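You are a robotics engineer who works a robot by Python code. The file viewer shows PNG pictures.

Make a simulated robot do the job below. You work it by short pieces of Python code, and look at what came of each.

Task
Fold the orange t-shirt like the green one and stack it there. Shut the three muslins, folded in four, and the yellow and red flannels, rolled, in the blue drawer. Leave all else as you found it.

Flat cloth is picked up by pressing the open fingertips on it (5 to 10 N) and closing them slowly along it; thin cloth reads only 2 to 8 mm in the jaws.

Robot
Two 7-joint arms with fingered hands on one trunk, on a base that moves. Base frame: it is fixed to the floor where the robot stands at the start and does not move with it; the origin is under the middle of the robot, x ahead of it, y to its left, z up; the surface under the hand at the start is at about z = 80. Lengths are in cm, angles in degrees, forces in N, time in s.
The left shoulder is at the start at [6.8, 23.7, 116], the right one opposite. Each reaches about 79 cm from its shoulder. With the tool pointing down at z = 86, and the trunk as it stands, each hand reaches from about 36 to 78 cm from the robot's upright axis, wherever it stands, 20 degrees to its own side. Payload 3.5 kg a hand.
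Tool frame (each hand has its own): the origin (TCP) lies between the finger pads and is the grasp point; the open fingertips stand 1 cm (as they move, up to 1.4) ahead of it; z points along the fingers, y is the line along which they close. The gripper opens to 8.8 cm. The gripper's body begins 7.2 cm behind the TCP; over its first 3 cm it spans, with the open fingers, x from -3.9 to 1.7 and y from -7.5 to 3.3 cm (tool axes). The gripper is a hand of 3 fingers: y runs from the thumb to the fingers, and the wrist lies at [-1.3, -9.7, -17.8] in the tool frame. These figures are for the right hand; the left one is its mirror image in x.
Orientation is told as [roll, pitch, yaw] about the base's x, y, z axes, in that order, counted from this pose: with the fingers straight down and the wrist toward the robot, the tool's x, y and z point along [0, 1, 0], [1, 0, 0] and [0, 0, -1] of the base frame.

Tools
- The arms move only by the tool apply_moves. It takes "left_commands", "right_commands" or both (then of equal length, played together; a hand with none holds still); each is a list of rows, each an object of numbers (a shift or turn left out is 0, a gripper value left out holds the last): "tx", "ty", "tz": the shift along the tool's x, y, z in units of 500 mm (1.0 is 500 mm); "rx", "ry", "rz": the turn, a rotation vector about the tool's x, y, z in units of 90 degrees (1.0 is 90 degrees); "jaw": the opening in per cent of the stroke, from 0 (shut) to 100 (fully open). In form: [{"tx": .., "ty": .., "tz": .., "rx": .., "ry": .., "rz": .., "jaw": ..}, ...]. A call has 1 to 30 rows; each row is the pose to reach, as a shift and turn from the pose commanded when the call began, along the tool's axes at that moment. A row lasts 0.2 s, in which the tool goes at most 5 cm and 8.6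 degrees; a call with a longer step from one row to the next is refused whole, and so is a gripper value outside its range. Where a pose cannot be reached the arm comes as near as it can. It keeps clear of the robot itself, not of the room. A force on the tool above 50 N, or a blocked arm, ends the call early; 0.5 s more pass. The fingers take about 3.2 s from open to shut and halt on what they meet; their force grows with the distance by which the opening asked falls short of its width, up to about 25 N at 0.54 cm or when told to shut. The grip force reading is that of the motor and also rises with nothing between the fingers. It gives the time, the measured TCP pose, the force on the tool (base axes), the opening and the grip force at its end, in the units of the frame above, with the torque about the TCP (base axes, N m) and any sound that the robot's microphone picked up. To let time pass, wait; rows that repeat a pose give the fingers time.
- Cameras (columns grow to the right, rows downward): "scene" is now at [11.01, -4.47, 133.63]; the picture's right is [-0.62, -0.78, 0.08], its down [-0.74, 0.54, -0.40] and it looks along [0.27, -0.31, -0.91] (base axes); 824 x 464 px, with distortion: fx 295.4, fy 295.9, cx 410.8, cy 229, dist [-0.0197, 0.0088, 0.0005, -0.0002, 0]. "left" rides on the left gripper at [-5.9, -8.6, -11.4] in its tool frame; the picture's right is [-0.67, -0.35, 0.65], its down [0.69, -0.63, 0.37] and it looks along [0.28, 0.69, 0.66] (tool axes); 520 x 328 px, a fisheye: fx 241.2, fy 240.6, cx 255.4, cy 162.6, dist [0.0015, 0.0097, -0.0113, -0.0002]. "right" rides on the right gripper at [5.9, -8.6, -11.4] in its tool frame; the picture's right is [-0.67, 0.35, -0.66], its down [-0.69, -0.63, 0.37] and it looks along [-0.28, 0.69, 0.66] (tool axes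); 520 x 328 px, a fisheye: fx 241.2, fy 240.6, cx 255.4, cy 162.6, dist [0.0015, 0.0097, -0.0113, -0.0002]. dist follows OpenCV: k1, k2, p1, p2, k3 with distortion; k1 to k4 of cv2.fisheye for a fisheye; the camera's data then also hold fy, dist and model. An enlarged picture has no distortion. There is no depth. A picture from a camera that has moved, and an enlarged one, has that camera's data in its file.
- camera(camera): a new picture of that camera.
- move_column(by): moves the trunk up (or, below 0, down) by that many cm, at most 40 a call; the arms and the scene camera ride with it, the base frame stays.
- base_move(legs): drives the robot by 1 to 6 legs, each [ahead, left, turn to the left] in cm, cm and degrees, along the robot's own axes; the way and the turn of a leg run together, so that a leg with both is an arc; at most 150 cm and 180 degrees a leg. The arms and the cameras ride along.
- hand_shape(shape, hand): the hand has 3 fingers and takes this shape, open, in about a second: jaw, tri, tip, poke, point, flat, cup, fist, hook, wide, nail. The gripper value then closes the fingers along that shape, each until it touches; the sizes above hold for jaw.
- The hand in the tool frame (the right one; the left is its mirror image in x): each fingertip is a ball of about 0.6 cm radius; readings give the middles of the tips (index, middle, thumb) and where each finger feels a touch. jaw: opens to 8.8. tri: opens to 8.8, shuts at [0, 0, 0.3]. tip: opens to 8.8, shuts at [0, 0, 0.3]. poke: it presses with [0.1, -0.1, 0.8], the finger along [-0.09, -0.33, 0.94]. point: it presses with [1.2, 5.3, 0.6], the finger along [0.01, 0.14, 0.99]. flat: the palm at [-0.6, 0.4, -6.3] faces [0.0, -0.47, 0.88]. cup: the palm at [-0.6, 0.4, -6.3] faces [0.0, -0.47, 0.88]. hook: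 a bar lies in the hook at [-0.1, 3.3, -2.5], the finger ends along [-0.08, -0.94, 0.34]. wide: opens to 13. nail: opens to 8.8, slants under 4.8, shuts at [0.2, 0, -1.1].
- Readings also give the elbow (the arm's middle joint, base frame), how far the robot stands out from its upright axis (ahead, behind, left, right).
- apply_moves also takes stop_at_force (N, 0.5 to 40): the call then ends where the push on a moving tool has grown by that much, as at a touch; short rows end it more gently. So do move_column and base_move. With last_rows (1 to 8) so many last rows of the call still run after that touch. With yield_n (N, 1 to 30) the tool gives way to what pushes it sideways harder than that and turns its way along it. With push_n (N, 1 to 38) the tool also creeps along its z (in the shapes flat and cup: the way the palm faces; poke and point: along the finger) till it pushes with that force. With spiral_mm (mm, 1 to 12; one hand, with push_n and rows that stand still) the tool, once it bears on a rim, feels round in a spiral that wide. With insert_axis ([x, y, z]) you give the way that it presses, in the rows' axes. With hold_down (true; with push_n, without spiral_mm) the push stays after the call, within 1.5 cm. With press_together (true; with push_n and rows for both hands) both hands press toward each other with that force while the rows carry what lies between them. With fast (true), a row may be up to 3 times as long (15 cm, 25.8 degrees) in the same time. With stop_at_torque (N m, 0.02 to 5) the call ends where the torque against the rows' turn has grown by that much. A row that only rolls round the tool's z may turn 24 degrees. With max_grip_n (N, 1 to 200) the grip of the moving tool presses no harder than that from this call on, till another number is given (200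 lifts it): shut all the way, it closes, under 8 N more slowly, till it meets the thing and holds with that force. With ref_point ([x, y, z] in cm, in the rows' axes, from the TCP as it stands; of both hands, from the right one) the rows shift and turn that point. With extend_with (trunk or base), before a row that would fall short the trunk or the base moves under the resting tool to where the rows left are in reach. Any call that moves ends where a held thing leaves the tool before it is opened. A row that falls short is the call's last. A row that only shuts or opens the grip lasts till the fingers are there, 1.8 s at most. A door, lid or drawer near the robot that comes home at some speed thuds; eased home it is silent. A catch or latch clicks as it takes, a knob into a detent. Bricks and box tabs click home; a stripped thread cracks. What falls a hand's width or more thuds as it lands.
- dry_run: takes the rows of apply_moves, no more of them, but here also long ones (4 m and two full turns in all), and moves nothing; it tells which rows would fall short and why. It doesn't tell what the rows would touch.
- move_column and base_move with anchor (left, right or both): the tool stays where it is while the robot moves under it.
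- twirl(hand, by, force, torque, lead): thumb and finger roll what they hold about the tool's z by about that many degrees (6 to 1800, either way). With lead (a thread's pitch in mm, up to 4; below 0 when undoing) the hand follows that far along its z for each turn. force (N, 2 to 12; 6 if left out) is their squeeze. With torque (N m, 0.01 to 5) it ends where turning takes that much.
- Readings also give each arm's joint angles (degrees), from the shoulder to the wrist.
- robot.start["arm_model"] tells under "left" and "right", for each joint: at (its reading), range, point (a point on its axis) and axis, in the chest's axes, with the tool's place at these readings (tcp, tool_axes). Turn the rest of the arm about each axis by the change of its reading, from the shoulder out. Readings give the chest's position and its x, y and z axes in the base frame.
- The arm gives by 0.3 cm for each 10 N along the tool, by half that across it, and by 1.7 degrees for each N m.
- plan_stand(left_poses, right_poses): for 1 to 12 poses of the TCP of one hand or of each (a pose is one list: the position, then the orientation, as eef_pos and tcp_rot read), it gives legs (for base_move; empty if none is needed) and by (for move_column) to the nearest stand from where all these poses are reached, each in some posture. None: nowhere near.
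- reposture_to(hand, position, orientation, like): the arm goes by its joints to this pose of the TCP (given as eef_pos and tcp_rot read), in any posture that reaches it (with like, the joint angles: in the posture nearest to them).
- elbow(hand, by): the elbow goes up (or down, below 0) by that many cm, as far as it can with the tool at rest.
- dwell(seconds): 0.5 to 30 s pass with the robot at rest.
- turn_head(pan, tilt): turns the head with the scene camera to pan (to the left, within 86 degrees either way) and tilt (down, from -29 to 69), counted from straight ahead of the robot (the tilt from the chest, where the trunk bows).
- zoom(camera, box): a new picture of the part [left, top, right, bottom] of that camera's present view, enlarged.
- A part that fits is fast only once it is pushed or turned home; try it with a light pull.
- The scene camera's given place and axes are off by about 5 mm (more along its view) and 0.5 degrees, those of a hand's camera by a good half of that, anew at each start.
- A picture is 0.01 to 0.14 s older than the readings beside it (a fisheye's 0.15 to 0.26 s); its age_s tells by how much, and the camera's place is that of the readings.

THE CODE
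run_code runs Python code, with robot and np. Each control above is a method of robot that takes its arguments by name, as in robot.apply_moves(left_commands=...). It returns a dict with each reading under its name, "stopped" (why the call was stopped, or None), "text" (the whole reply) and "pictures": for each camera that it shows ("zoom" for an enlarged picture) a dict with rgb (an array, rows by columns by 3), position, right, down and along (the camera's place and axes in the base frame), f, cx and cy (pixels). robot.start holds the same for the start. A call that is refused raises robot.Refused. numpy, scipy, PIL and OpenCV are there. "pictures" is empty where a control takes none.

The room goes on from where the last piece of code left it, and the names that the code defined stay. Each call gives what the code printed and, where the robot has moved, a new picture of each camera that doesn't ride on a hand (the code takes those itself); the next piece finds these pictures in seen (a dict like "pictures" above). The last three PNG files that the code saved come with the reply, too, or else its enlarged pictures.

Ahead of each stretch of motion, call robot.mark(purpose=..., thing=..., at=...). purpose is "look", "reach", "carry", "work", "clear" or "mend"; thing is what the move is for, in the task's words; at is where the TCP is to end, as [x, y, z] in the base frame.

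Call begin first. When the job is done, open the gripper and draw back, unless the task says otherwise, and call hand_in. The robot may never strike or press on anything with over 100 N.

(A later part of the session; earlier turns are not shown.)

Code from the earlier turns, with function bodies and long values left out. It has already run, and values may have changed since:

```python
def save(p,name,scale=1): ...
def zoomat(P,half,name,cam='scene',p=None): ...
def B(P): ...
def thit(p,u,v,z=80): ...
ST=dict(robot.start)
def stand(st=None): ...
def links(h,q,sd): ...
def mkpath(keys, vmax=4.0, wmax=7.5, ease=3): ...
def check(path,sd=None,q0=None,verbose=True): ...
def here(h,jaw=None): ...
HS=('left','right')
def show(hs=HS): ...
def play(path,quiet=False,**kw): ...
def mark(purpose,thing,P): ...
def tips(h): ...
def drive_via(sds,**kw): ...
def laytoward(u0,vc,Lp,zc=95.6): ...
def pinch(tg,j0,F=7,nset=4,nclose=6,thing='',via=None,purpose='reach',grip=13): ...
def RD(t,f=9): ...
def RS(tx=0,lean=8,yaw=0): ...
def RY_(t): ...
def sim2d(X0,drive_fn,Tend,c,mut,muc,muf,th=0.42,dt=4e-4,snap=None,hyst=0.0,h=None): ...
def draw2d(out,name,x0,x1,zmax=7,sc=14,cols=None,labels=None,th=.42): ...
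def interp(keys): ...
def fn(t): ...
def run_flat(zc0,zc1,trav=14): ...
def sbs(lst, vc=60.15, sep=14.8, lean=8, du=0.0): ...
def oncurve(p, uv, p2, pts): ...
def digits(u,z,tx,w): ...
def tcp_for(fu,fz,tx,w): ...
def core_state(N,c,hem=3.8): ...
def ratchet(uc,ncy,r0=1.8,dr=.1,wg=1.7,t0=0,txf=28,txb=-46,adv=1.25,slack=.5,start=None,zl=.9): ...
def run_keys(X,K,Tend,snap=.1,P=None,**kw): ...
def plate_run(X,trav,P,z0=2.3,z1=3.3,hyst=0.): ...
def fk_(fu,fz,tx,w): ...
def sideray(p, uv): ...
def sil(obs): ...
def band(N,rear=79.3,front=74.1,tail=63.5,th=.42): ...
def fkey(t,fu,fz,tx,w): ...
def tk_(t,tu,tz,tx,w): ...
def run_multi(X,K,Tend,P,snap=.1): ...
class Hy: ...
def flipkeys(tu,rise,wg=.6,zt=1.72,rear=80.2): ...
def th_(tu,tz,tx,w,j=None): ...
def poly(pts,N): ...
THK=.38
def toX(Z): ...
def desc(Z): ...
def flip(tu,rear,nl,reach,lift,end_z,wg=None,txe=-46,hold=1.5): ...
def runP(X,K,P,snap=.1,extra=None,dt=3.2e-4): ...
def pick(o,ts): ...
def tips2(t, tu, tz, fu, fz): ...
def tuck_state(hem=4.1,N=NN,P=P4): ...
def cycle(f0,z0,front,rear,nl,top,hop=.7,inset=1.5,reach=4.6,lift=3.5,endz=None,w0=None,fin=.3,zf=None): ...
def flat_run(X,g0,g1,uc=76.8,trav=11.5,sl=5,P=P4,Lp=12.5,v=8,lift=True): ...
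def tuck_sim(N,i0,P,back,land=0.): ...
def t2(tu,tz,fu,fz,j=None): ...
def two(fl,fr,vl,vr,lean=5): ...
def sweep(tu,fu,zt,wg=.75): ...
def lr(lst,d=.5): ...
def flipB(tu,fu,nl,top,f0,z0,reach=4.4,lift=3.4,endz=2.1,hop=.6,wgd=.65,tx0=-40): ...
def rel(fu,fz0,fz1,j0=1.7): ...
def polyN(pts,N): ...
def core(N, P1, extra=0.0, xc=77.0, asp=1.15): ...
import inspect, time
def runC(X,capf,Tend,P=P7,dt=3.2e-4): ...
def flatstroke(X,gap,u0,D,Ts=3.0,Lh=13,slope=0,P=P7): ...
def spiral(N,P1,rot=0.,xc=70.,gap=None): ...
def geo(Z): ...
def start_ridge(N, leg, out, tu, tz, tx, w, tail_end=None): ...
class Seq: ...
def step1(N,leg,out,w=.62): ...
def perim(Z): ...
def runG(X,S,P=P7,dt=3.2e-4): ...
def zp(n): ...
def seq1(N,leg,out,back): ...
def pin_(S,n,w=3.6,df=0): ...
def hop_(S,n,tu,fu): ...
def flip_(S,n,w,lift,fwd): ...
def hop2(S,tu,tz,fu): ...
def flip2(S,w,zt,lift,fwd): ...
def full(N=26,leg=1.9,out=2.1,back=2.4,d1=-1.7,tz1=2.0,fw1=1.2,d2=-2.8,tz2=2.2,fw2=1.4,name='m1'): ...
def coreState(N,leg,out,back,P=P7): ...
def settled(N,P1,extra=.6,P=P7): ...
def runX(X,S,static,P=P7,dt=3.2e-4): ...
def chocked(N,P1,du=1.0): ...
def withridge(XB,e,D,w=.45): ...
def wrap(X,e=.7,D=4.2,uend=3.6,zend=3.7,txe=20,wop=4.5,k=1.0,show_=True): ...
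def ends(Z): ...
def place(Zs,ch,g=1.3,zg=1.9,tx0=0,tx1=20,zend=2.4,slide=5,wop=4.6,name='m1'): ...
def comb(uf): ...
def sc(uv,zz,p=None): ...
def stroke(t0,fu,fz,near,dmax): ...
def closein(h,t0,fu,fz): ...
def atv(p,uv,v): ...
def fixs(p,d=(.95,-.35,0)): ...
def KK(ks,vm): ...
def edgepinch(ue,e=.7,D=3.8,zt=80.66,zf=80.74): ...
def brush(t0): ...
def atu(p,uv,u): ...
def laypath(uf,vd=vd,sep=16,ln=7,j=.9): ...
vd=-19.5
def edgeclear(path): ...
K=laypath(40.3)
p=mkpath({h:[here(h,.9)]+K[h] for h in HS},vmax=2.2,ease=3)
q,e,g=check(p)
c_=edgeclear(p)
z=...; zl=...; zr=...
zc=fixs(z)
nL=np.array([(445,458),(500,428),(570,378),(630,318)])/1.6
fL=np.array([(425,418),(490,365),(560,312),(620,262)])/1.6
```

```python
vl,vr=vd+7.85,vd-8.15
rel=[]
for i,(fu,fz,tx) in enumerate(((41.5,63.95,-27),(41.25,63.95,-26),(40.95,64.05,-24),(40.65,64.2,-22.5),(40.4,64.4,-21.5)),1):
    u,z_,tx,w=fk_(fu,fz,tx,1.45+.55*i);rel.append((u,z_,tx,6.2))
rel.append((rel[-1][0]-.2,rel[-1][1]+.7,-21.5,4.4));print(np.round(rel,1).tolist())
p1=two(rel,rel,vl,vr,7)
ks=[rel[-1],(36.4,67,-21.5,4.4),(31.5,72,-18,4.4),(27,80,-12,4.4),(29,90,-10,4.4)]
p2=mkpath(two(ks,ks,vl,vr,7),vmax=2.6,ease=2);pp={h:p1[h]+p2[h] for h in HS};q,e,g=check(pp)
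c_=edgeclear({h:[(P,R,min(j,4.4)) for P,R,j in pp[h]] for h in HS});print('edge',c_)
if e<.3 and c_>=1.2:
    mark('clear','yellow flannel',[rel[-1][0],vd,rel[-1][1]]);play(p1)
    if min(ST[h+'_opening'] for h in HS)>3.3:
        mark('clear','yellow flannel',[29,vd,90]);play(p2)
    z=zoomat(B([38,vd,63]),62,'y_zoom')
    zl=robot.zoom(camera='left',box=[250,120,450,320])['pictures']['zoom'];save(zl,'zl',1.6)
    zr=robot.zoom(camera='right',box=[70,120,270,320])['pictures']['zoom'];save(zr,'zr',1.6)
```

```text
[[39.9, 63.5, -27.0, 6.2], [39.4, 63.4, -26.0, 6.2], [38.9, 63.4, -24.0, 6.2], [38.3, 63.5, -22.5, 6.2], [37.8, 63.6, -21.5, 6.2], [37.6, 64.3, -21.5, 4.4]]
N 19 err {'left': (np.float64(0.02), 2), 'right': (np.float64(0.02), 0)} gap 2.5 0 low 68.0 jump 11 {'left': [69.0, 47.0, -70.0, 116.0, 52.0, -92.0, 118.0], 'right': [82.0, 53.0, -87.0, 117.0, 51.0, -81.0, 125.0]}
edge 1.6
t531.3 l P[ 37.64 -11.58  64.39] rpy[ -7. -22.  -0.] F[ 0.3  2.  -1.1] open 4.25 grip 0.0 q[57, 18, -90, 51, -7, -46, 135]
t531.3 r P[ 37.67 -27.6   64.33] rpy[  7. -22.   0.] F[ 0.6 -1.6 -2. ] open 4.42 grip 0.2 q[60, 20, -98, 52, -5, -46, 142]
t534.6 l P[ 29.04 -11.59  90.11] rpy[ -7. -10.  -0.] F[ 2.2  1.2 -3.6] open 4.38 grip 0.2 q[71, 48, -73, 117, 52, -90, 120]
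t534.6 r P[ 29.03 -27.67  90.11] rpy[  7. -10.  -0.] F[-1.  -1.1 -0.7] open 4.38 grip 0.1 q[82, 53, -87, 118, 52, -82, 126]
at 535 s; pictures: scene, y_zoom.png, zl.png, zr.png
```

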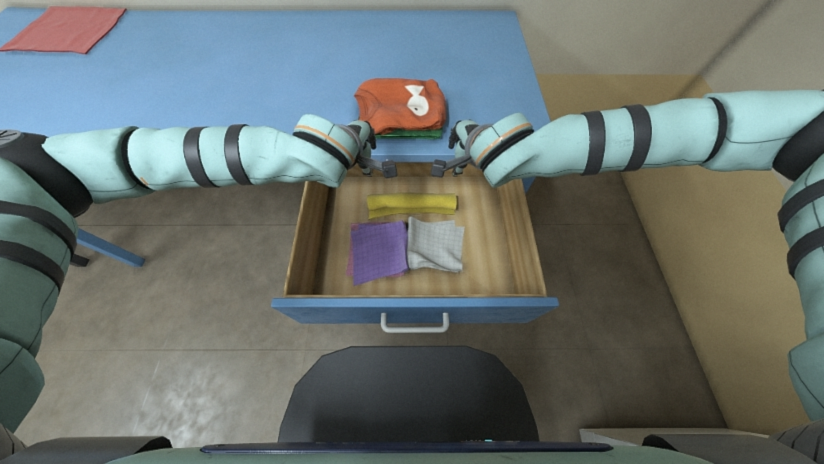

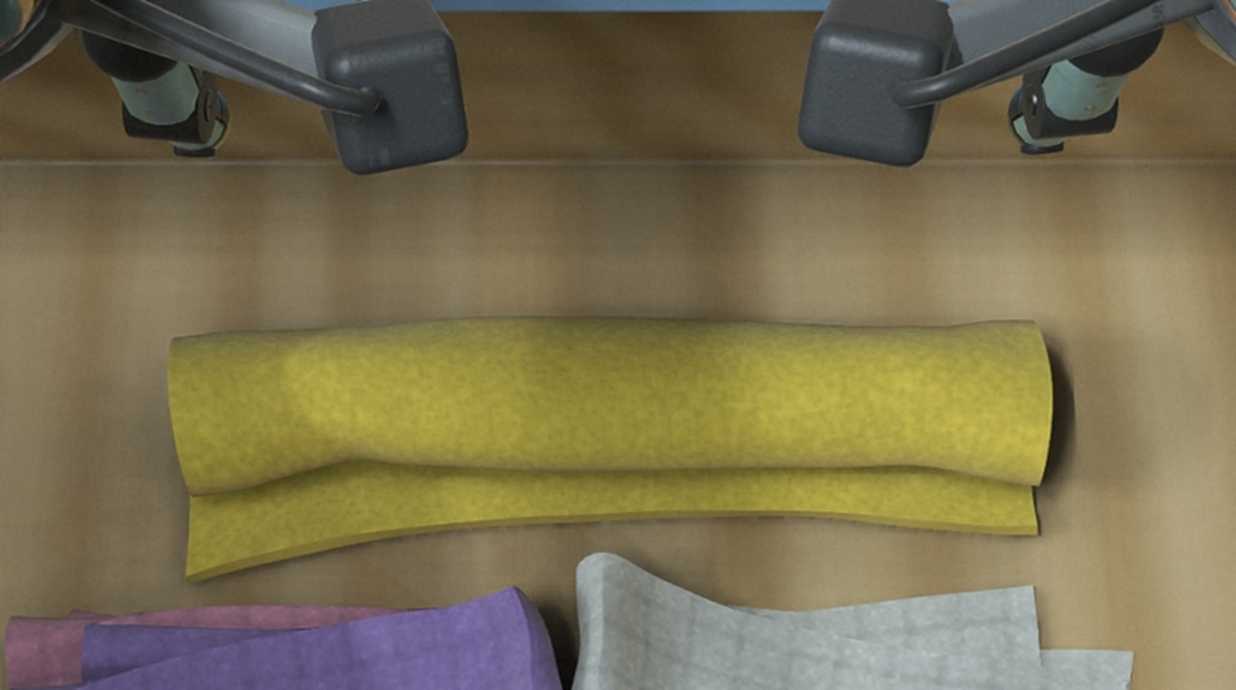

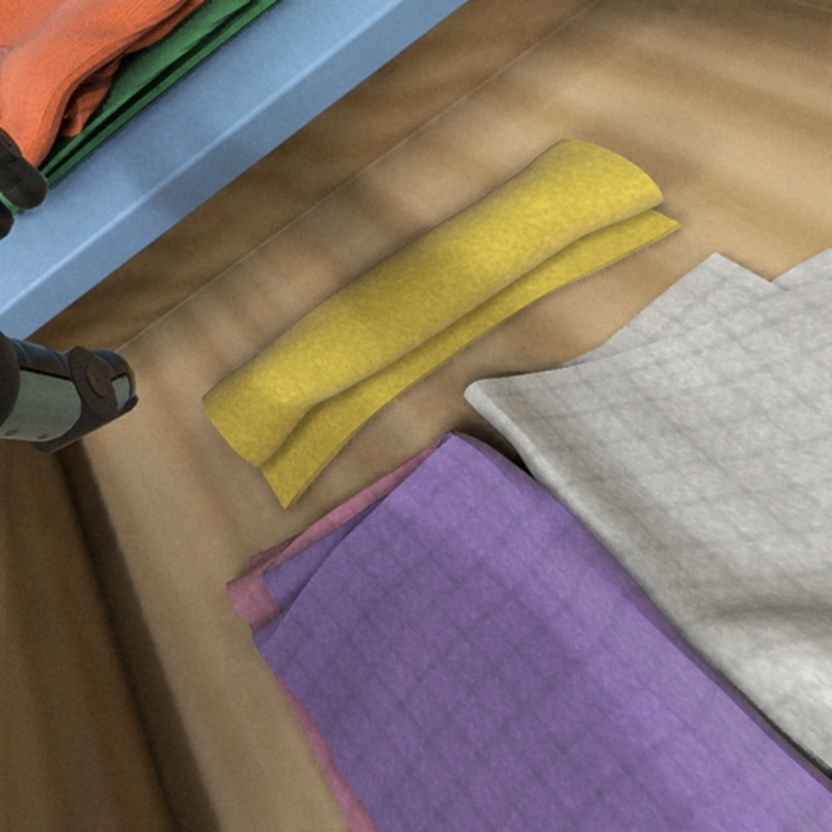

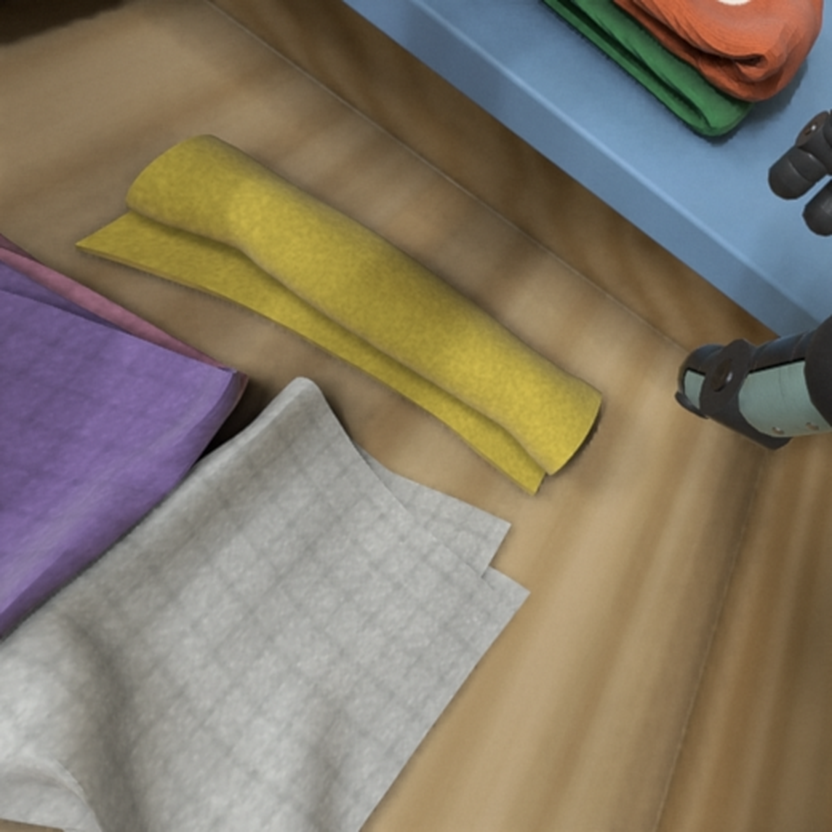

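```python
zc=fixs(z)
print('tail S',[np.round(thit(zc,a/1.5,b/1.5,61.05),1) for a,b in ((188,582),(340,544),(600,523),(800,518),(900,527),(1038,535))])
nR=np.array([(128,205),(180,228),(235,248),(290,295),(380,355),(490,420),(548,473)])/1.6;fR=np.array([(210,135),(290,187),(400,252),(500,332),(600,397)])/1.6
for uv in ((200,495),(360,459),(600,473),(900,466),(1030,486)): print('near',oncurve(zc,np.array(uv)/1.5,zr,nR),np.round(thit(zc,uv[0]/1.5,uv[1]/1.5,62.2),1))
for uv in ((180,338),(360,327),(600,317),(900,326),(1030,321)): print('far',oncurve(zc,np.array(uv)/1.5,zr,fR),np.round(thit(zc,uv[0]/1.5,uv[1]/1.5,63.4),1))
print('end L',[atv(zr,np.array(uv)/1.6,-7.6).tolist() for uv in ((76,245),(128,208),(128,190),(150,160),(185,137),(210,135))])
print('end R',[atv(zl,np.array(uv)/1.6,-32.0).tolist() for uv in ((680,226),(657,209),(662,195),(635,165),(600,147),(568,139))])
src=inspect.getsource(sim2d).replace('def sim2d(','def sim2w(WALL,').replace("        if it%25==0:","        pw=Z.real+r-WALL;fw=np.where(pw>0,np.maximum(kc*pw+cc*Vz.real,0),0);lw=mut[:,None]*fw;Sw=np.clip((Sw if it else 0*St)+kc*.5*Vz.imag*dt,-lw,lw);F+=-fw-1j*np.clip(Sw+cc*.5*Vz.imag,-lw,lw)\n        if it%25==0:")
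exec(src)
PW=[(1.25,.3,.8,1.1),(1.45,.3,.8,1.1),(1.45,.45,.8,1.1),(1.6,.3,.7,1.0),(1.6,.5,1.0,1.4)]
def runW(X,S,W,P=PW,hy=.15,dt=3.2e-4):
    K=S.K;k=interp(K);c_,mt,mc,mf=[np.array(a,float) for a in zip(*P)];tt=np.arange(0,K[-1][0]+.03,.01);C=np.array([digits(*k(t)) for t in tt])
    def fn(t):
        a=t/.01;i=int(a);return C[i]+(C[i+1]-C[i])*(a-i),None
    return sim2w(W,X,fn,K[-1][0],c_,mt,mc,mf,snap=.02,th=THK,dt=dt,hyst=hy)
X0=spiral(24,9.2,75,xc=0.);S=Seq(tk_(0,-20,9,-30,0));S.wait(1.5);o=runW(X0,S,50);Z0=o[-1][1];Z0=Z0-Z0[:,-1:].real;print([(desc(x)['turn'],float(desc(x)['front']),float(desc(x)['rear'])) for x in Z0])
```

```text
tail S [array([32.2, -7.5, 61. ]), array([ 33.5, -11.8,  61. ]), array([ 34.1, -19.3,  61. ]), array([ 34.3, -25.1,  61. ]), array([ 34., -28.,  61.]), array([ 33.7, -31.9,  61. ])]
near (array([36. , -7.5, 59.6]), np.float64(0.1)) [34.4 -7.9 62.2]
near (array([ 35.9, -12.4,  61.8]), np.float64(0.3)) [ 35.6 -12.4  62.2]
near (array([ 35.8, -19.3,  61.1]), np.float64(0.6)) [ 35.1 -19.3  62.2]
near (array([ 36. , -28.1,  61.1]), np.float64(0.8)) [ 35.3 -27.9  62.2]
near (array([ 35.7, -31.9,  60.4]), np.float64(0.7)) [ 34.6 -31.6  62.2]
far (array([40.6, -6.8, 61.1]), np.float64(0.2)) [39.  -7.2 63.4]
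far (array([ 40.1, -12.3,  62.4]), np.float64(0.2)) [ 39.4 -12.4  63.4]
far (array([ 40.2, -19.3,  62.6]), np.float64(0.3)) [ 39.7 -19.3  63.4]
far (array([ 40. , -28.2,  62.3]), np.float64(0.3)) [ 39.3 -28.   63.4]
far (array([ 40. , -31.9,  62.6]), np.float64(0.4)) [ 39.5 -31.8  63.4]
end L [[32.5, -7.6, 61.3], [34.7, -7.6, 62.0], [34.6, -7.6, 63.7], [35.5, -7.6, 65.4], [37.1, -7.6, 65.8], [38.5, -7.6, 64.7]]
end R [[33.0, -32.0, 61.5], [34.0, -32.0, 61.9], [33.7, -32.0, 63.6], [34.9, -32.0, 65.1], [36.5, -32.0, 65.1], [38.3, -32.0, 64.2]]
[(722, 0.4, 5.8), (727, 0.4, 5.4), (727, 0.4, 5.4), (728, 0.5, 5.4), (729, 0.5, 5.3)]
at 535 s; pictures: none, as the robot has not moved
```

```python
X0=spiral(24,8.8,100,xc=0.);S=Seq(tk_(0,-20,9,-30,0));S.wait(1.5);o=runW(X0,S,50,hy=.25);Z0=o[-1][1];Z0=Z0-Z0[:,-1:].real;print([(desc(x)['turn'],float(desc(x)['front']),float(desc(x)['rear'])) for x in Z0])
X1=np.stack([Z0.real,Z0.imag],-1);fr=[]
for sq,tz in ((0,.75),(1.0,.75),(2.0,.75),(1.5,.95)):
    W=11.;uf=W-4.8-1.5+sq
    S=Seq(tk_(0,-1.6,3,-30,0));S.th(.4,-1.5,tz,-30,0,False).th(1.6,uf,tz,-30,0).th(.5,uf-1.2,tz+1.0,-30,0,False).th(.5,uf-4,5,-30,0,False).wait(.8)
    o=runW(X1,S,W,hy=.25);fr+=pick(o,S.marks[1:]);print(sq,tz,[(desc(x)['turn'],float(round(geo(x),2)),float(round(desc(x)['front']-x[-1].real,1)),float(round(np.ptp(x.real)+.4,1))) for x in o[-1][1]])
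draw2d(fr,'m1',-2,12,zmax=6,sc=16)
```

```text
[(726, 1.4, 6.5), (726, 1.6, 6.4), (726, 1.6, 6.4), (725, 1.8, 6.4), (721, 2.0, 6.5)]
0 0.75 [(734, 2.45, 1.4, 6.4), (727, 2.42, 1.6, 6.5), (726, 2.42, 1.6, 6.6), (728, 2.41, 1.6, 6.4), (723, 2.39, 1.9, 6.6)]
1.0 0.75 [(756, 2.47, 1.3, 6.0), (746, 2.43, 1.5, 6.0), (736, 2.43, 1.8, 6.5), (741, 2.42, 1.5, 6.1), (725, 2.39, 1.9, 6.5)]
2.0 0.75 [(783, 2.5, 1.4, 5.9), (777, 2.48, 1.5, 6.0), (788, 2.5, 1.7, 6.0), (773, 2.47, 1.7, 6.0), (745, 2.43, 1.7, 6.2)]
1.5 0.95 [(734, 2.45, 1.9, 6.8), (737, 2.44, 1.9, 6.7), (746, 2.48, 2.6, 7.3), (740, 2.44, 2.0, 6.6), (732, 2.43, 2.4, 6.9)]
at 535 s; pictures: m1.png
```

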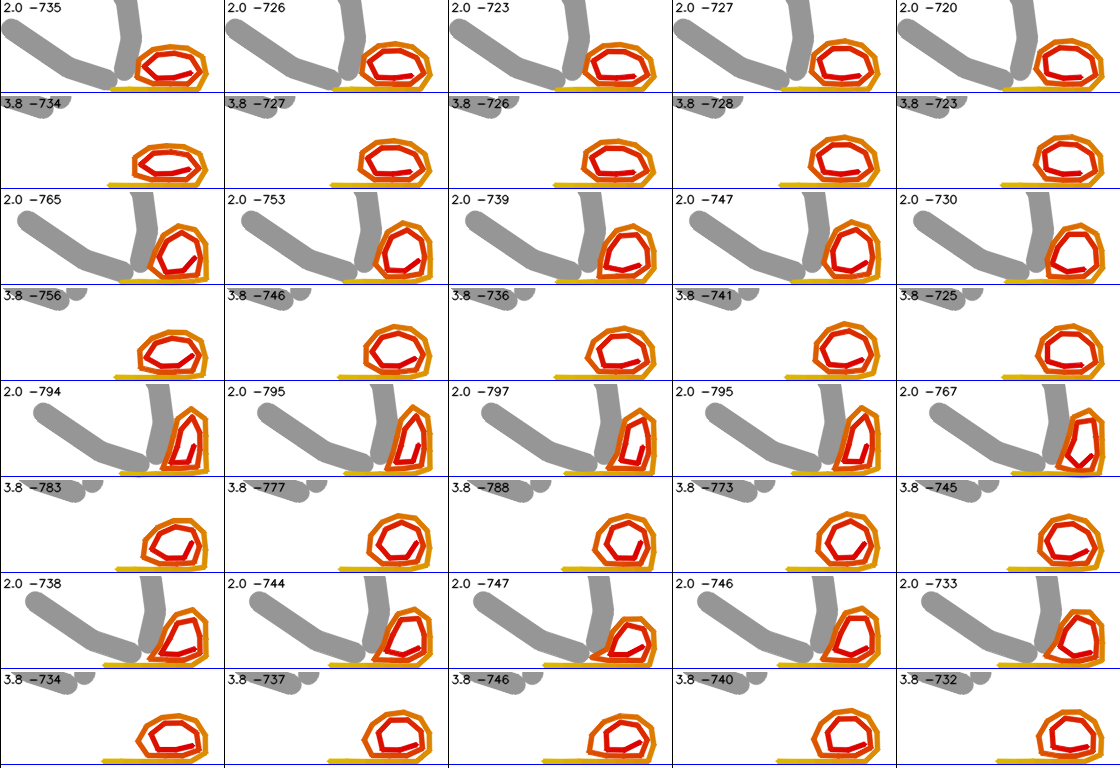

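```python
ks=[(28.5,80,-8,2.2),(30.0,70,-6,.3),(32.2,64.6,-7,0),(33.3,62.3,-9,0),(35.5,62.3,-18,0),(38.9,62.35,-28,0)]
K=two(ks,[(u+.3,z_,t,j) for u,z_,t,j in ks],vl,vr,7)
Kd={h:[here(h)]+K[h][:4] for h in HS};p1=mkpath(Kd,vmax=3.0,ease=2);p2=mkpath({h:K[h][3:] for h in HS},vmax=1.0,wmax=4,ease=2)
ko=[ks[-1],(37.2,63.6,-27,0),(33.5,69,-20,.5),(28,80,-12,2),(30,92,-8,4)]
p3=mkpath(two(ko,[(u+.3,z_,t,j) for u,z_,t,j in ko],vl,vr,7),vmax=3.0,ease=2)
pp={h:p1[h]+p2[h]+p3[h] for h in HS};q,e,g=check(pp);c_=edgeclear(pp);print('edge',c_,[len(x['left']) for x in (p1,p2,p3)],np.round([a[2] for a in p1['left']],1))
check({h:p1[h]+p2[h] for h in HS})
```

```text
N 31 err {'left': (np.float64(0.02), 17), 'right': (np.float64(0.02), 14)} gap 2.5 12 low 66.7 jump 17 {'left': [65.0, 44.0, -60.0, 114.0, 58.0, -97.0, 110.0], 'right': [75.0, 52.0, -74.0, 115.0, 58.0, -85.0, 115.0]}
edge 3.0 [11, 7, 13] [4.1 3.4 2.8 2.2 1.6 1.  0.5 0.2 0.  0.  0. ]
N 18 err {'left': (np.float64(0.02), 17), 'right': (np.float64(0.02), 14)} gap 2.5 12 low 66.7 jump 10 {'left': [53.0, 7.0, -86.0, 27.0, -33.0, -38.0, 150.0], 'right': [55.0, 9.0, -93.0, 28.0, -30.0, -38.0, 155.0]}
at 535 s; pictures: none, as the robot has not moved
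```

```python
mark('reach','yellow flannel',[33.4,vd,62.3]);r=play(p1,quiet=True)
if not r.get('stopped'):
    mark('work','yellow flannel',[39,vd,62.35]);r=play(p2)
    zl=robot.zoom(camera='left',box=[220,20,500,300])['pictures']['zoom'];save(zl,'zl',1.6)
if not r.get('stopped'):
    mark('clear','yellow flannel',[30,vd,92]);play(p3)
z=zoomat(B([38,vd,63]),62,'y_zoom')
zr=robot.zoom(camera='right',box=[70,120,270,320])['pictures']['zoom'];save(zr,'zr',1.6)
```

```text
t539.5 l P[ 38.93 -11.68  62.36] rpy[ -7. -28.   0.] F[1.  0.1 0.2] open 0.0 grip 7.5 q[52, 8, -84, 30, -33, -39, 149]
t539.5 r P[ 39.26 -27.63  62.28] rpy[  7. -28.   0.] F[-1.2  0.7 -1.5] open 0.0 grip 7.7 q[54, 9, -92, 30, -30, -39, 154]
t542.6 l P[ 29.76 -11.64  92.03] rpy[-7. -9. -0.] F[-0.3  0.5 -0.9] open 4.0 grip 0.1 q[65, 45, -61, 115, 58, -96, 112]
t542.6 r P[ 30.22 -27.75  92.07] rpy[ 7. -8. -0.] F[ 1.6 -0.1 -1.2] open 3.77 grip 0.0 q[76, 52, -74, 115, 58, -86, 116]
at 543 s; pictures: scene, zl.png, y_zoom.png, zr.png
```

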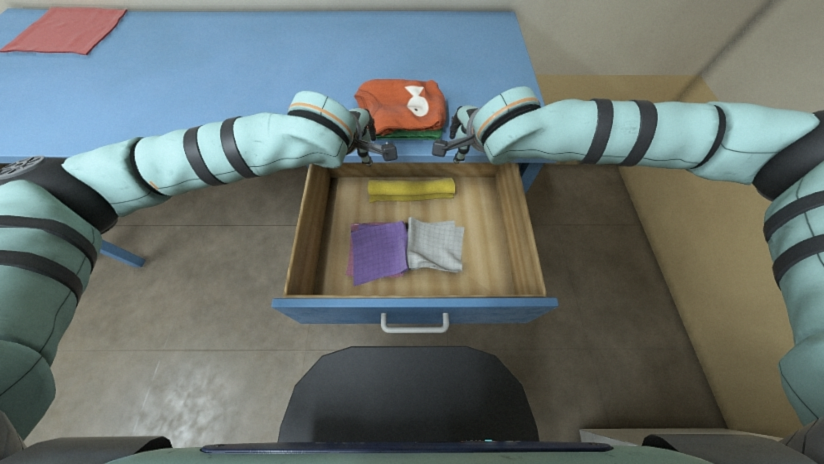

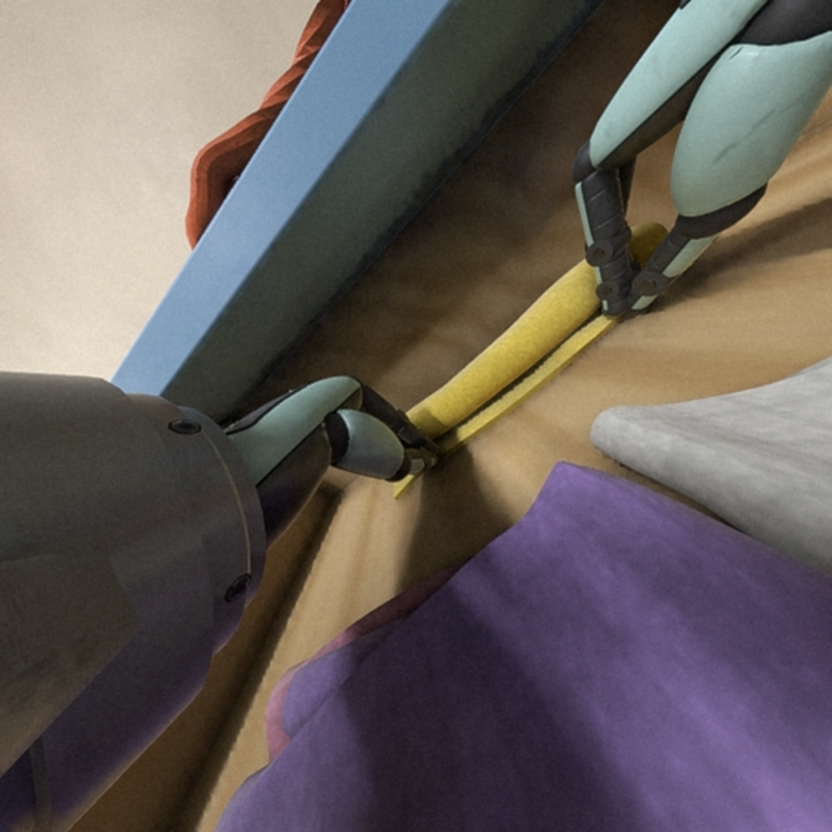

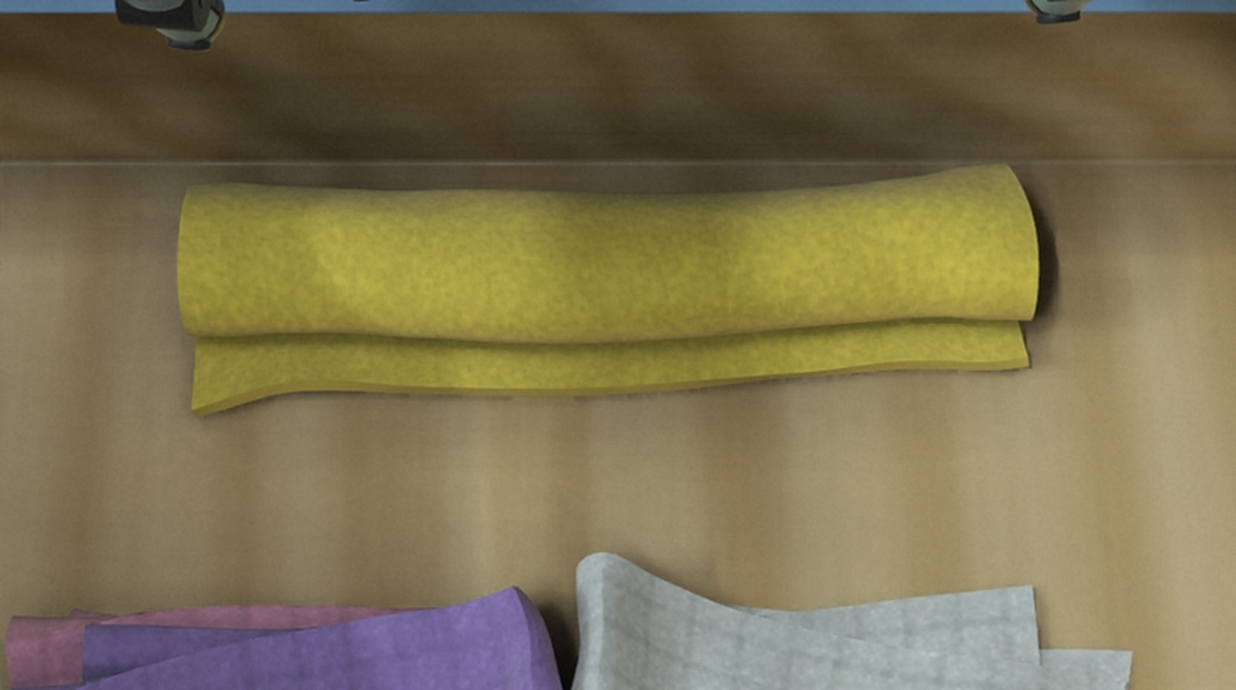

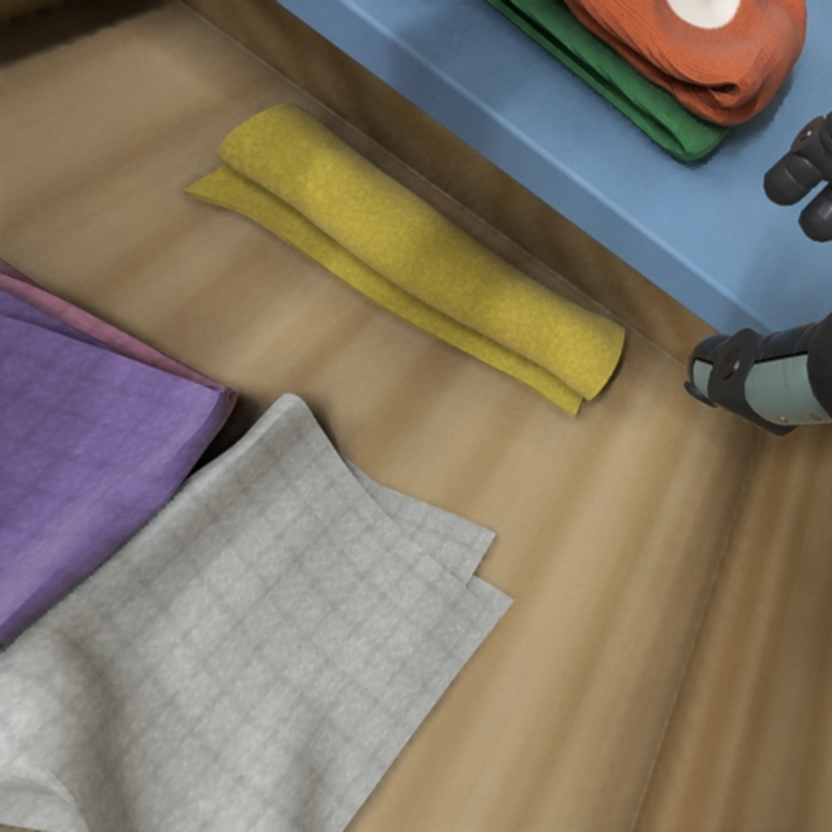

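```python
mark('reach','red flannel',[65.5,88.2,92])
drive_via([(-22.5,10,0),(-16,36,0),(12.5,89.2,0)]);show()
z=zoomat(B([88,89,80]),70,'y_zoom')
zl=robot.zoom(camera='left',box=[220,0,480,260])['pictures']['zoom'];save(zl,'zl',1.6)
zr=robot.zoom(camera='right',box=[40,0,300,260])['pictures']['zoom'];save(zr,'zr',1.6)
```

```text
stand [11.95 89.09  0.8 ] [58.0, 26.0, 44.0, 46.0]
t549.2 l P[64.21 96.49 92.08] rpy[-7. -9.  1.] F[-0.1  1.  -0.9] open 4.0 grip 0.0 q[65, 45, -61, 115, 57, -96, 112]
t549.2 r P[64.81 80.39 92.08] rpy[ 7. -8.  0.] F[ 1.8 -0.1 -0.6] open 3.83 grip 0.0 q[76, 52, -74, 116, 58, -86, 116]
at 549 s; pictures: scene, y_zoom.png, zl.png, zr.png
```

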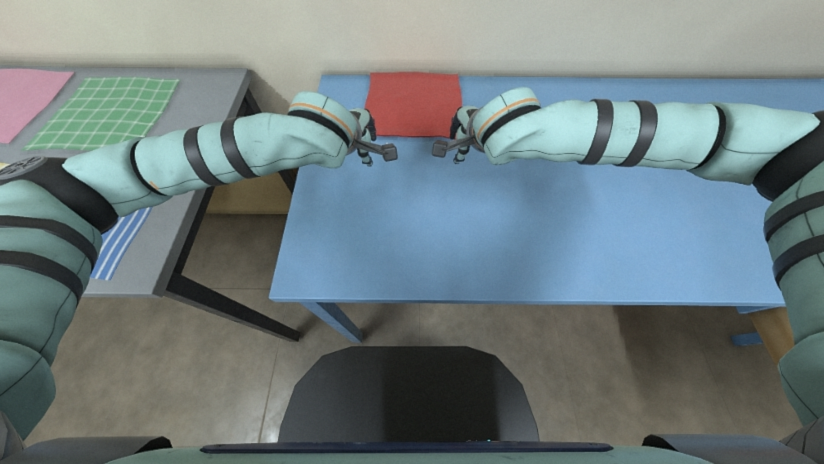

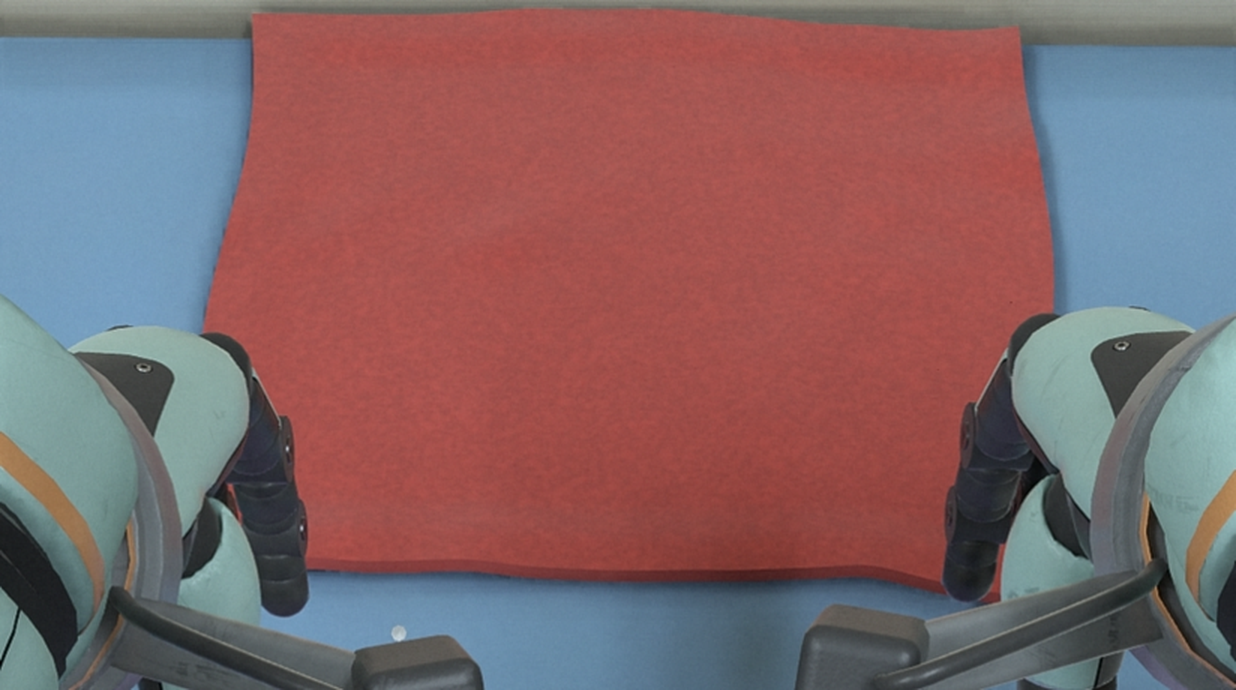

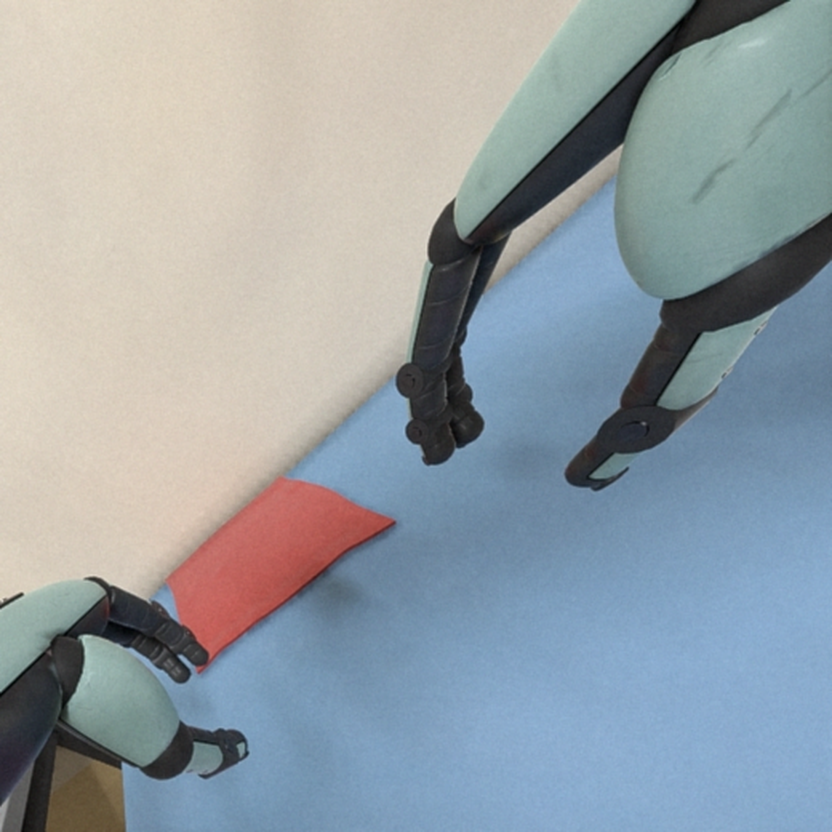

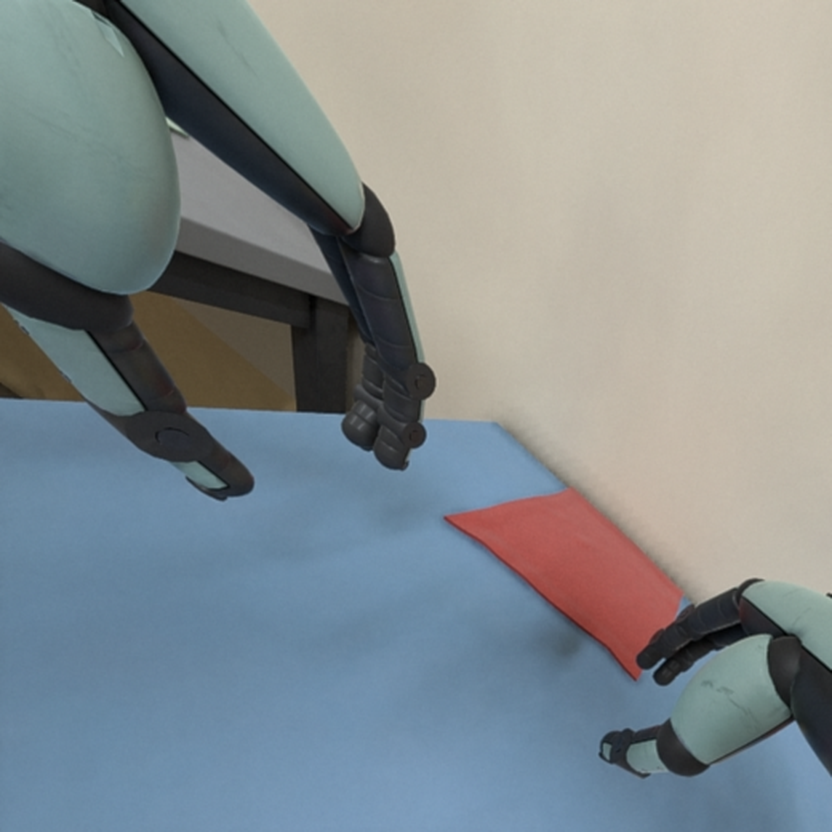

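```python
zc=fixs(z)
print('S',[np.round(thit(zc,a/1.5,b/1.5,80.05),1) for a,b in ((310,570),(450,573),(600,581),(860,578),(940,594),(1000,603))],'sides',[np.round(thit(zc,a/1.5,b/1.5,80.3),1) for a,b in ((203,335),(1054,315))])
print('L',[np.round(thit(zl,a/1.6,b/1.6,80.05),1) for a,b in ((199,674),(222,650),(290,598),(345,552),(395,523))])
print('R',[np.round(thit(zr,a/1.6,b/1.6,80.05),1) for a,b in ((445,519),(480,546),(545,599),(607,648),(636,681))])
vl,vr=98.5,80.0
def hempinch(ue,e=1.0,D=7.2,zf=80.72):
    tu=ue+e;pre=[t2(tu-4,86.5,tu+D-4.6,87.0),t2(tu-.3,83,tu+D-.3,83.2),t2(tu,81.7,tu+D,81.75),t2(tu,zf-.03,tu+D,zf+.02)]
    cl=[t2(tu,zf+.05*s,tu+D+(1.75-D)*s,zf+.02+.05*s) for s in np.arange(1,12)/11]
    u,z_,tx,w=cl[-1];cl[-1]=(u,z_,tx,.2);return pre,cl+[(u,z_,tx,0)]*2
(al,bl),(ar,br)=hempinch(79.7),hempinch(79.3)
p1=mkpath({h:[here(h)]+two(al,ar,vl,vr,4)[h] for h in HS},vmax=2.2,ease=3);p2=two(bl,br,vl,vr,4);check(p1);q,e,g=check({h:p1[h]+p2[h] for h in HS})
```

```text
S [array([79.8, 97.3, 80. ]), array([79.7, 93.4, 80. ]), array([79.4, 89.1, 80.1]), array([79.6, 81.7, 80. ]), array([79. , 79.5, 80. ]), array([78.7, 77.8, 80. ])] sides [array([ 89. , 101.1,  80.3]), array([90. , 75.5, 80.3])]
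L [array([ 78.8, 101.2,  80. ]), array([79.5, 97.4, 80. ]), array([79.1, 88.1, 80. ]), array([79.3, 81. , 80. ]), array([78. , 76.4, 80. ])]
R [array([ 79.8, 101.7,  80. ]), array([80. , 97.8, 80. ]), array([80. , 89.7, 80. ]), array([80.3, 81.2, 80. ]), array([79.1, 76.3, 80. ])]
N 14 err {'left': (np.float64(0.55), 13), 'right': (np.float64(0.02), 13)} gap 2.7 0 low 90.3 jump 19 {'left': [81.0, 8.0, -62.0, 11.0, 72.0, -42.0, 38.0], 'right': [81.0, 9.0, -70.0, 12.0, 79.0, -43.0, 40.0]}
N 27 err {'left': (np.float64(1.57), 24), 'right': (np.float64(0.02), 13)} gap 2.7 0 low 90.3 jump 19 {'left': [82.0, 4.0, -55.0, 5.0, 70.0, -45.0, 33.0], 'right': [78.0, 24.0, -76.0, 45.0, 67.0, -51.0, 68.0]}
at 549 s; pictures: none, as the robot has not moved
```

```python
mark('reach','red flannel',[65.8,88.3,92]);drive_via([(13.5,89.15,0)])
(al,bl),(ar,br)=hempinch(79.65,.9,7.1),hempinch(79.35,.9,7.1)
p1=mkpath({h:[here(h)]+two(al,ar,vl,vr,4)[h] for h in HS},vmax=2.2,ease=3);p2=two(bl,br,vl,vr,4)
up=[(81.2,81.9,-2,0),(80.6,83.4,-4,0),(79.8,85.2,-6,0)];p3=two(up,[(u-.3,z_,t,j) for u,z_,t,j in up],vl,vr,4)
check(p1);q,e,g=check({h:p1[h]+p2[h]+p3[h] for h in HS})
if e<.15:
    mark('reach','red flannel',[79.7,89.2,85.2]);r=play(p1,quiet=True)
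    if not r.get('stopped'): play({h:p2[h]+p3[h] for h in HS},max_grip_n=13)
    z=zoomat(B([82,89,82]),65,'y_zoom')
    zl=robot.zoom(camera='left',box=[220,40,480,300])['pictures']['zoom'];save(zl,'zl',1.6)
    zr=robot.zoom(camera='right',box=[40,40,300,300])['pictures']['zoom'];save(zr,'zr',1.6)
```

```text
stand [13.43 88.77 -0.3 ] [58.0, 26.0, 44.0, 46.0]
N 13 err {'left': (np.float64(0.01), 8), 'right': (np.float64(0.02), 8)} gap 2.7 0 low 90.3 jump 11 {'left': [75.0, 19.0, -63.0, 37.0, 63.0, -52.0, 58.0], 'right': [79.0, 19.0, -75.0, 37.0, 70.0, -49.0, 61.0]}
N 29 err {'left': (np.float64(0.02), 21), 'right': (np.float64(0.02), 8)} gap 2.7 0 low 90.3 jump 11 {'left': [70.0, 34.0, -64.0, 72.0, 53.0, -66.0, 82.0], 'right': [77.0, 35.0, -77.0, 72.0, 56.0, -60.0, 88.0]}
t557.7 l P[79.79 98.41 84.95] rpy[-4. -6. -0.] F[ 1.3 -1.7 -1.5] open 0.4 grip 13.2 q[69, 34, -62, 72, 52, -67, 81]
t557.7 r P[79.49 79.96 84.94] rpy[ 4. -6.  0.] F[-0.2  0.7 -1.3] open 0.97 grip 13.3 q[77, 35, -76, 72, 56, -61, 88]
at 558 s; pictures: scene, y_zoom.png, zl.png, zr.png
```

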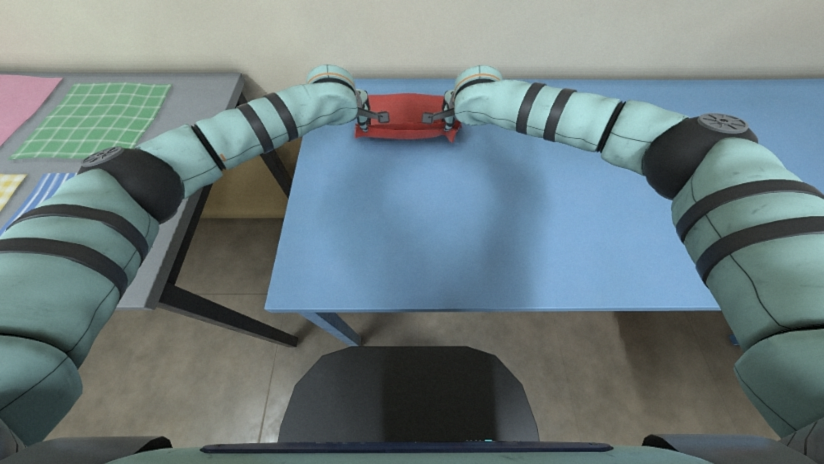

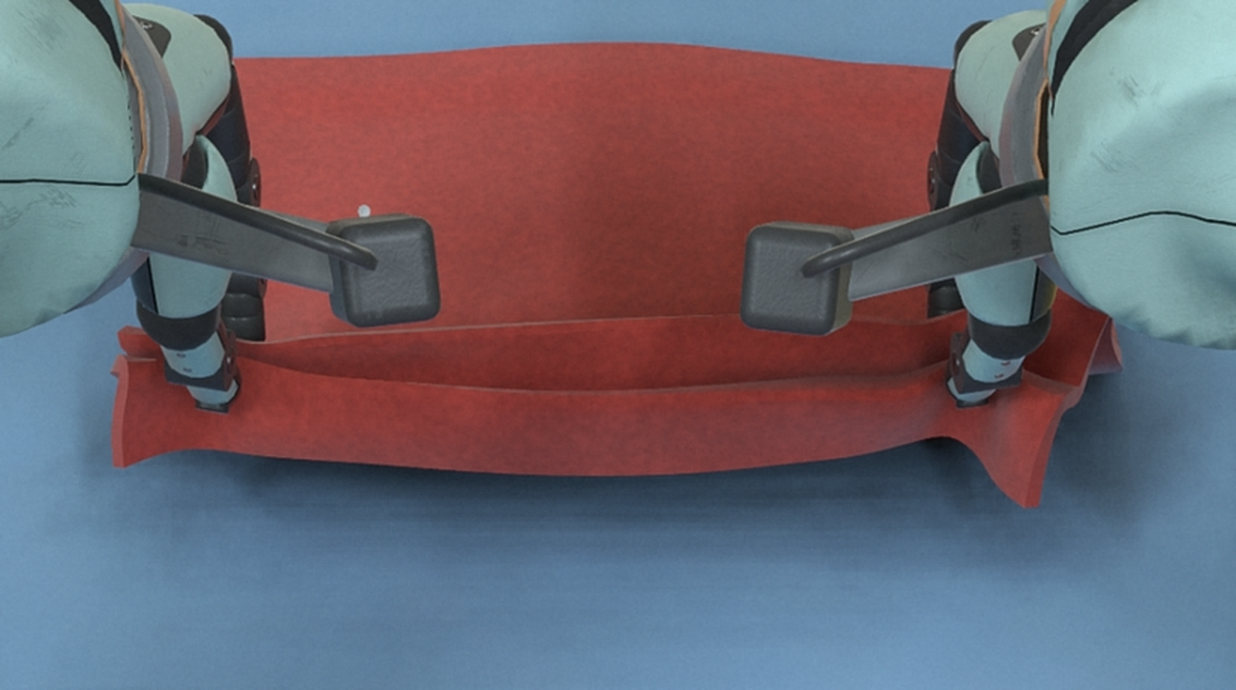

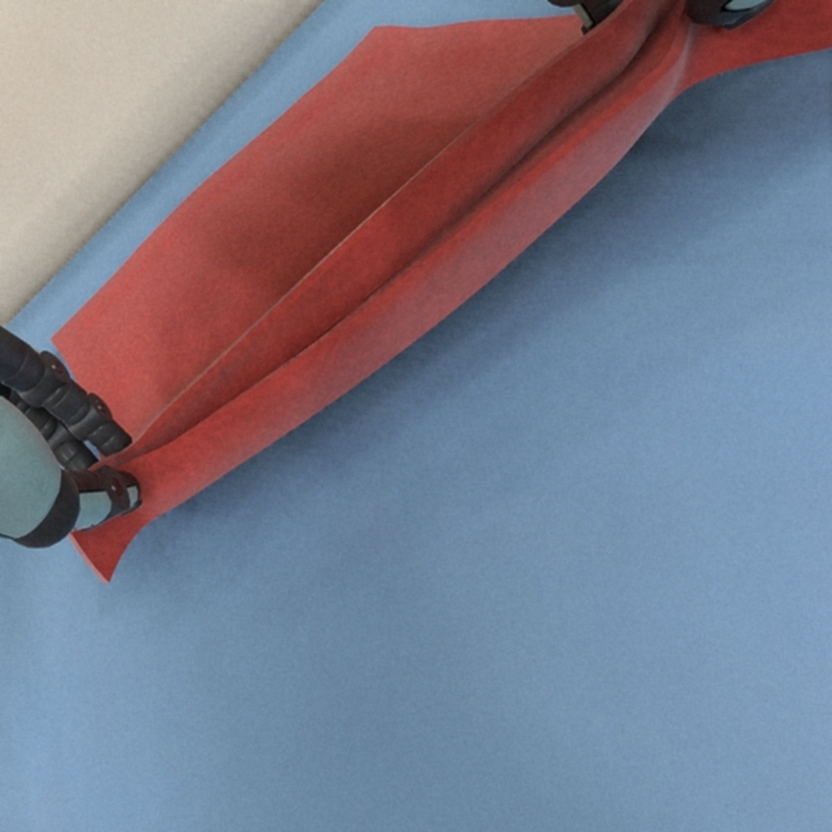

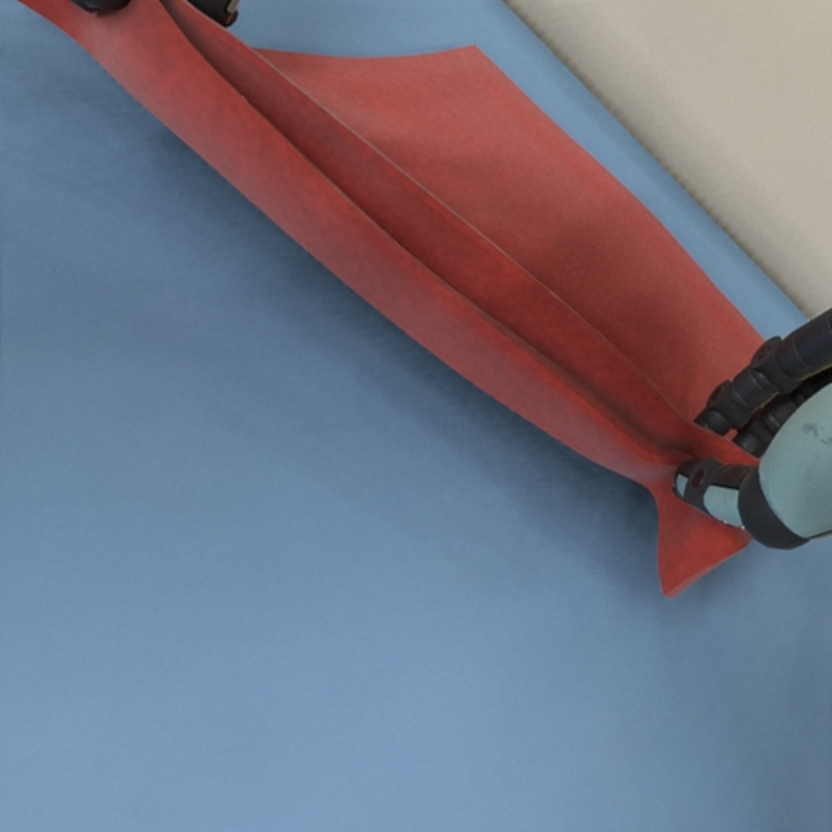

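```python
fu=78.1
ks=[(77.4,84.6,-3,0),(76.1,83.6,0,0),(76.5,82.3,0,0),t2(fu-1.75,80.75,fu,80.78,0)]
p1=mkpath({h:[here(h,0)]+two(ks,ks,vl,vr,4)[h] for h in HS},vmax=1.3,ease=2)
op=[t2(fu-d,80.72,fu,80.76,7.0) for d in np.arange(2.1,7.7,.55)]
op+=[t2(fu-7.7,81.5,fu+.1,81.6,6.6),t2(fu-7.3,82.6,fu-.1,82.7,6.0),t2(fu-6.9,83.2,fu-.4,83.3,5.4)]
p2=two(op,op,vl,vr,4);pp={h:p1[h]+p2[h] for h in HS};q,e,g=check(pp)
if e<.15:
    mark('mend','red flannel',[74.5,89.2,83.5]);play(pp)
    z=zoomat(B([77,89,81]),70,'y_zoom')
    zl=robot.zoom(camera='left',box=[200,40,480,320])['pictures']['zoom'];save(zl,'zl',1.6)
    zr=robot.zoom(camera='right',box=[40,40,320,320])['pictures']['zoom'];save(zr,'zr',1.6)
```

```text
N 21 err {'left': (np.float64(0.02), 2), 'right': (np.float64(0.02), 6)} gap 3.7 5 low 90.3 jump 3 {'left': [65.0, 37.0, -63.0, 83.0, 56.0, -75.0, 88.0], 'right': [74.0, 39.0, -77.0, 82.0, 59.0, -68.0, 94.0]}
t562.5 l P[74.39 98.55 83.43] rpy[-4. -1.  0.] F[ 0.2  0.6 -2.6] open 5.47 grip 0.0 q[65, 37, -63, 84, 56, -76, 89]
t562.5 r P[74.34 79.97 83.49] rpy[ 4. -1. -0.] F[-0.  -1.6 -2.4] open 5.38 grip 0.1 q[75, 39, -77, 83, 60, -69, 94]
at 562 s; pictures: scene, y_zoom.png, zl.png, zr.png
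```

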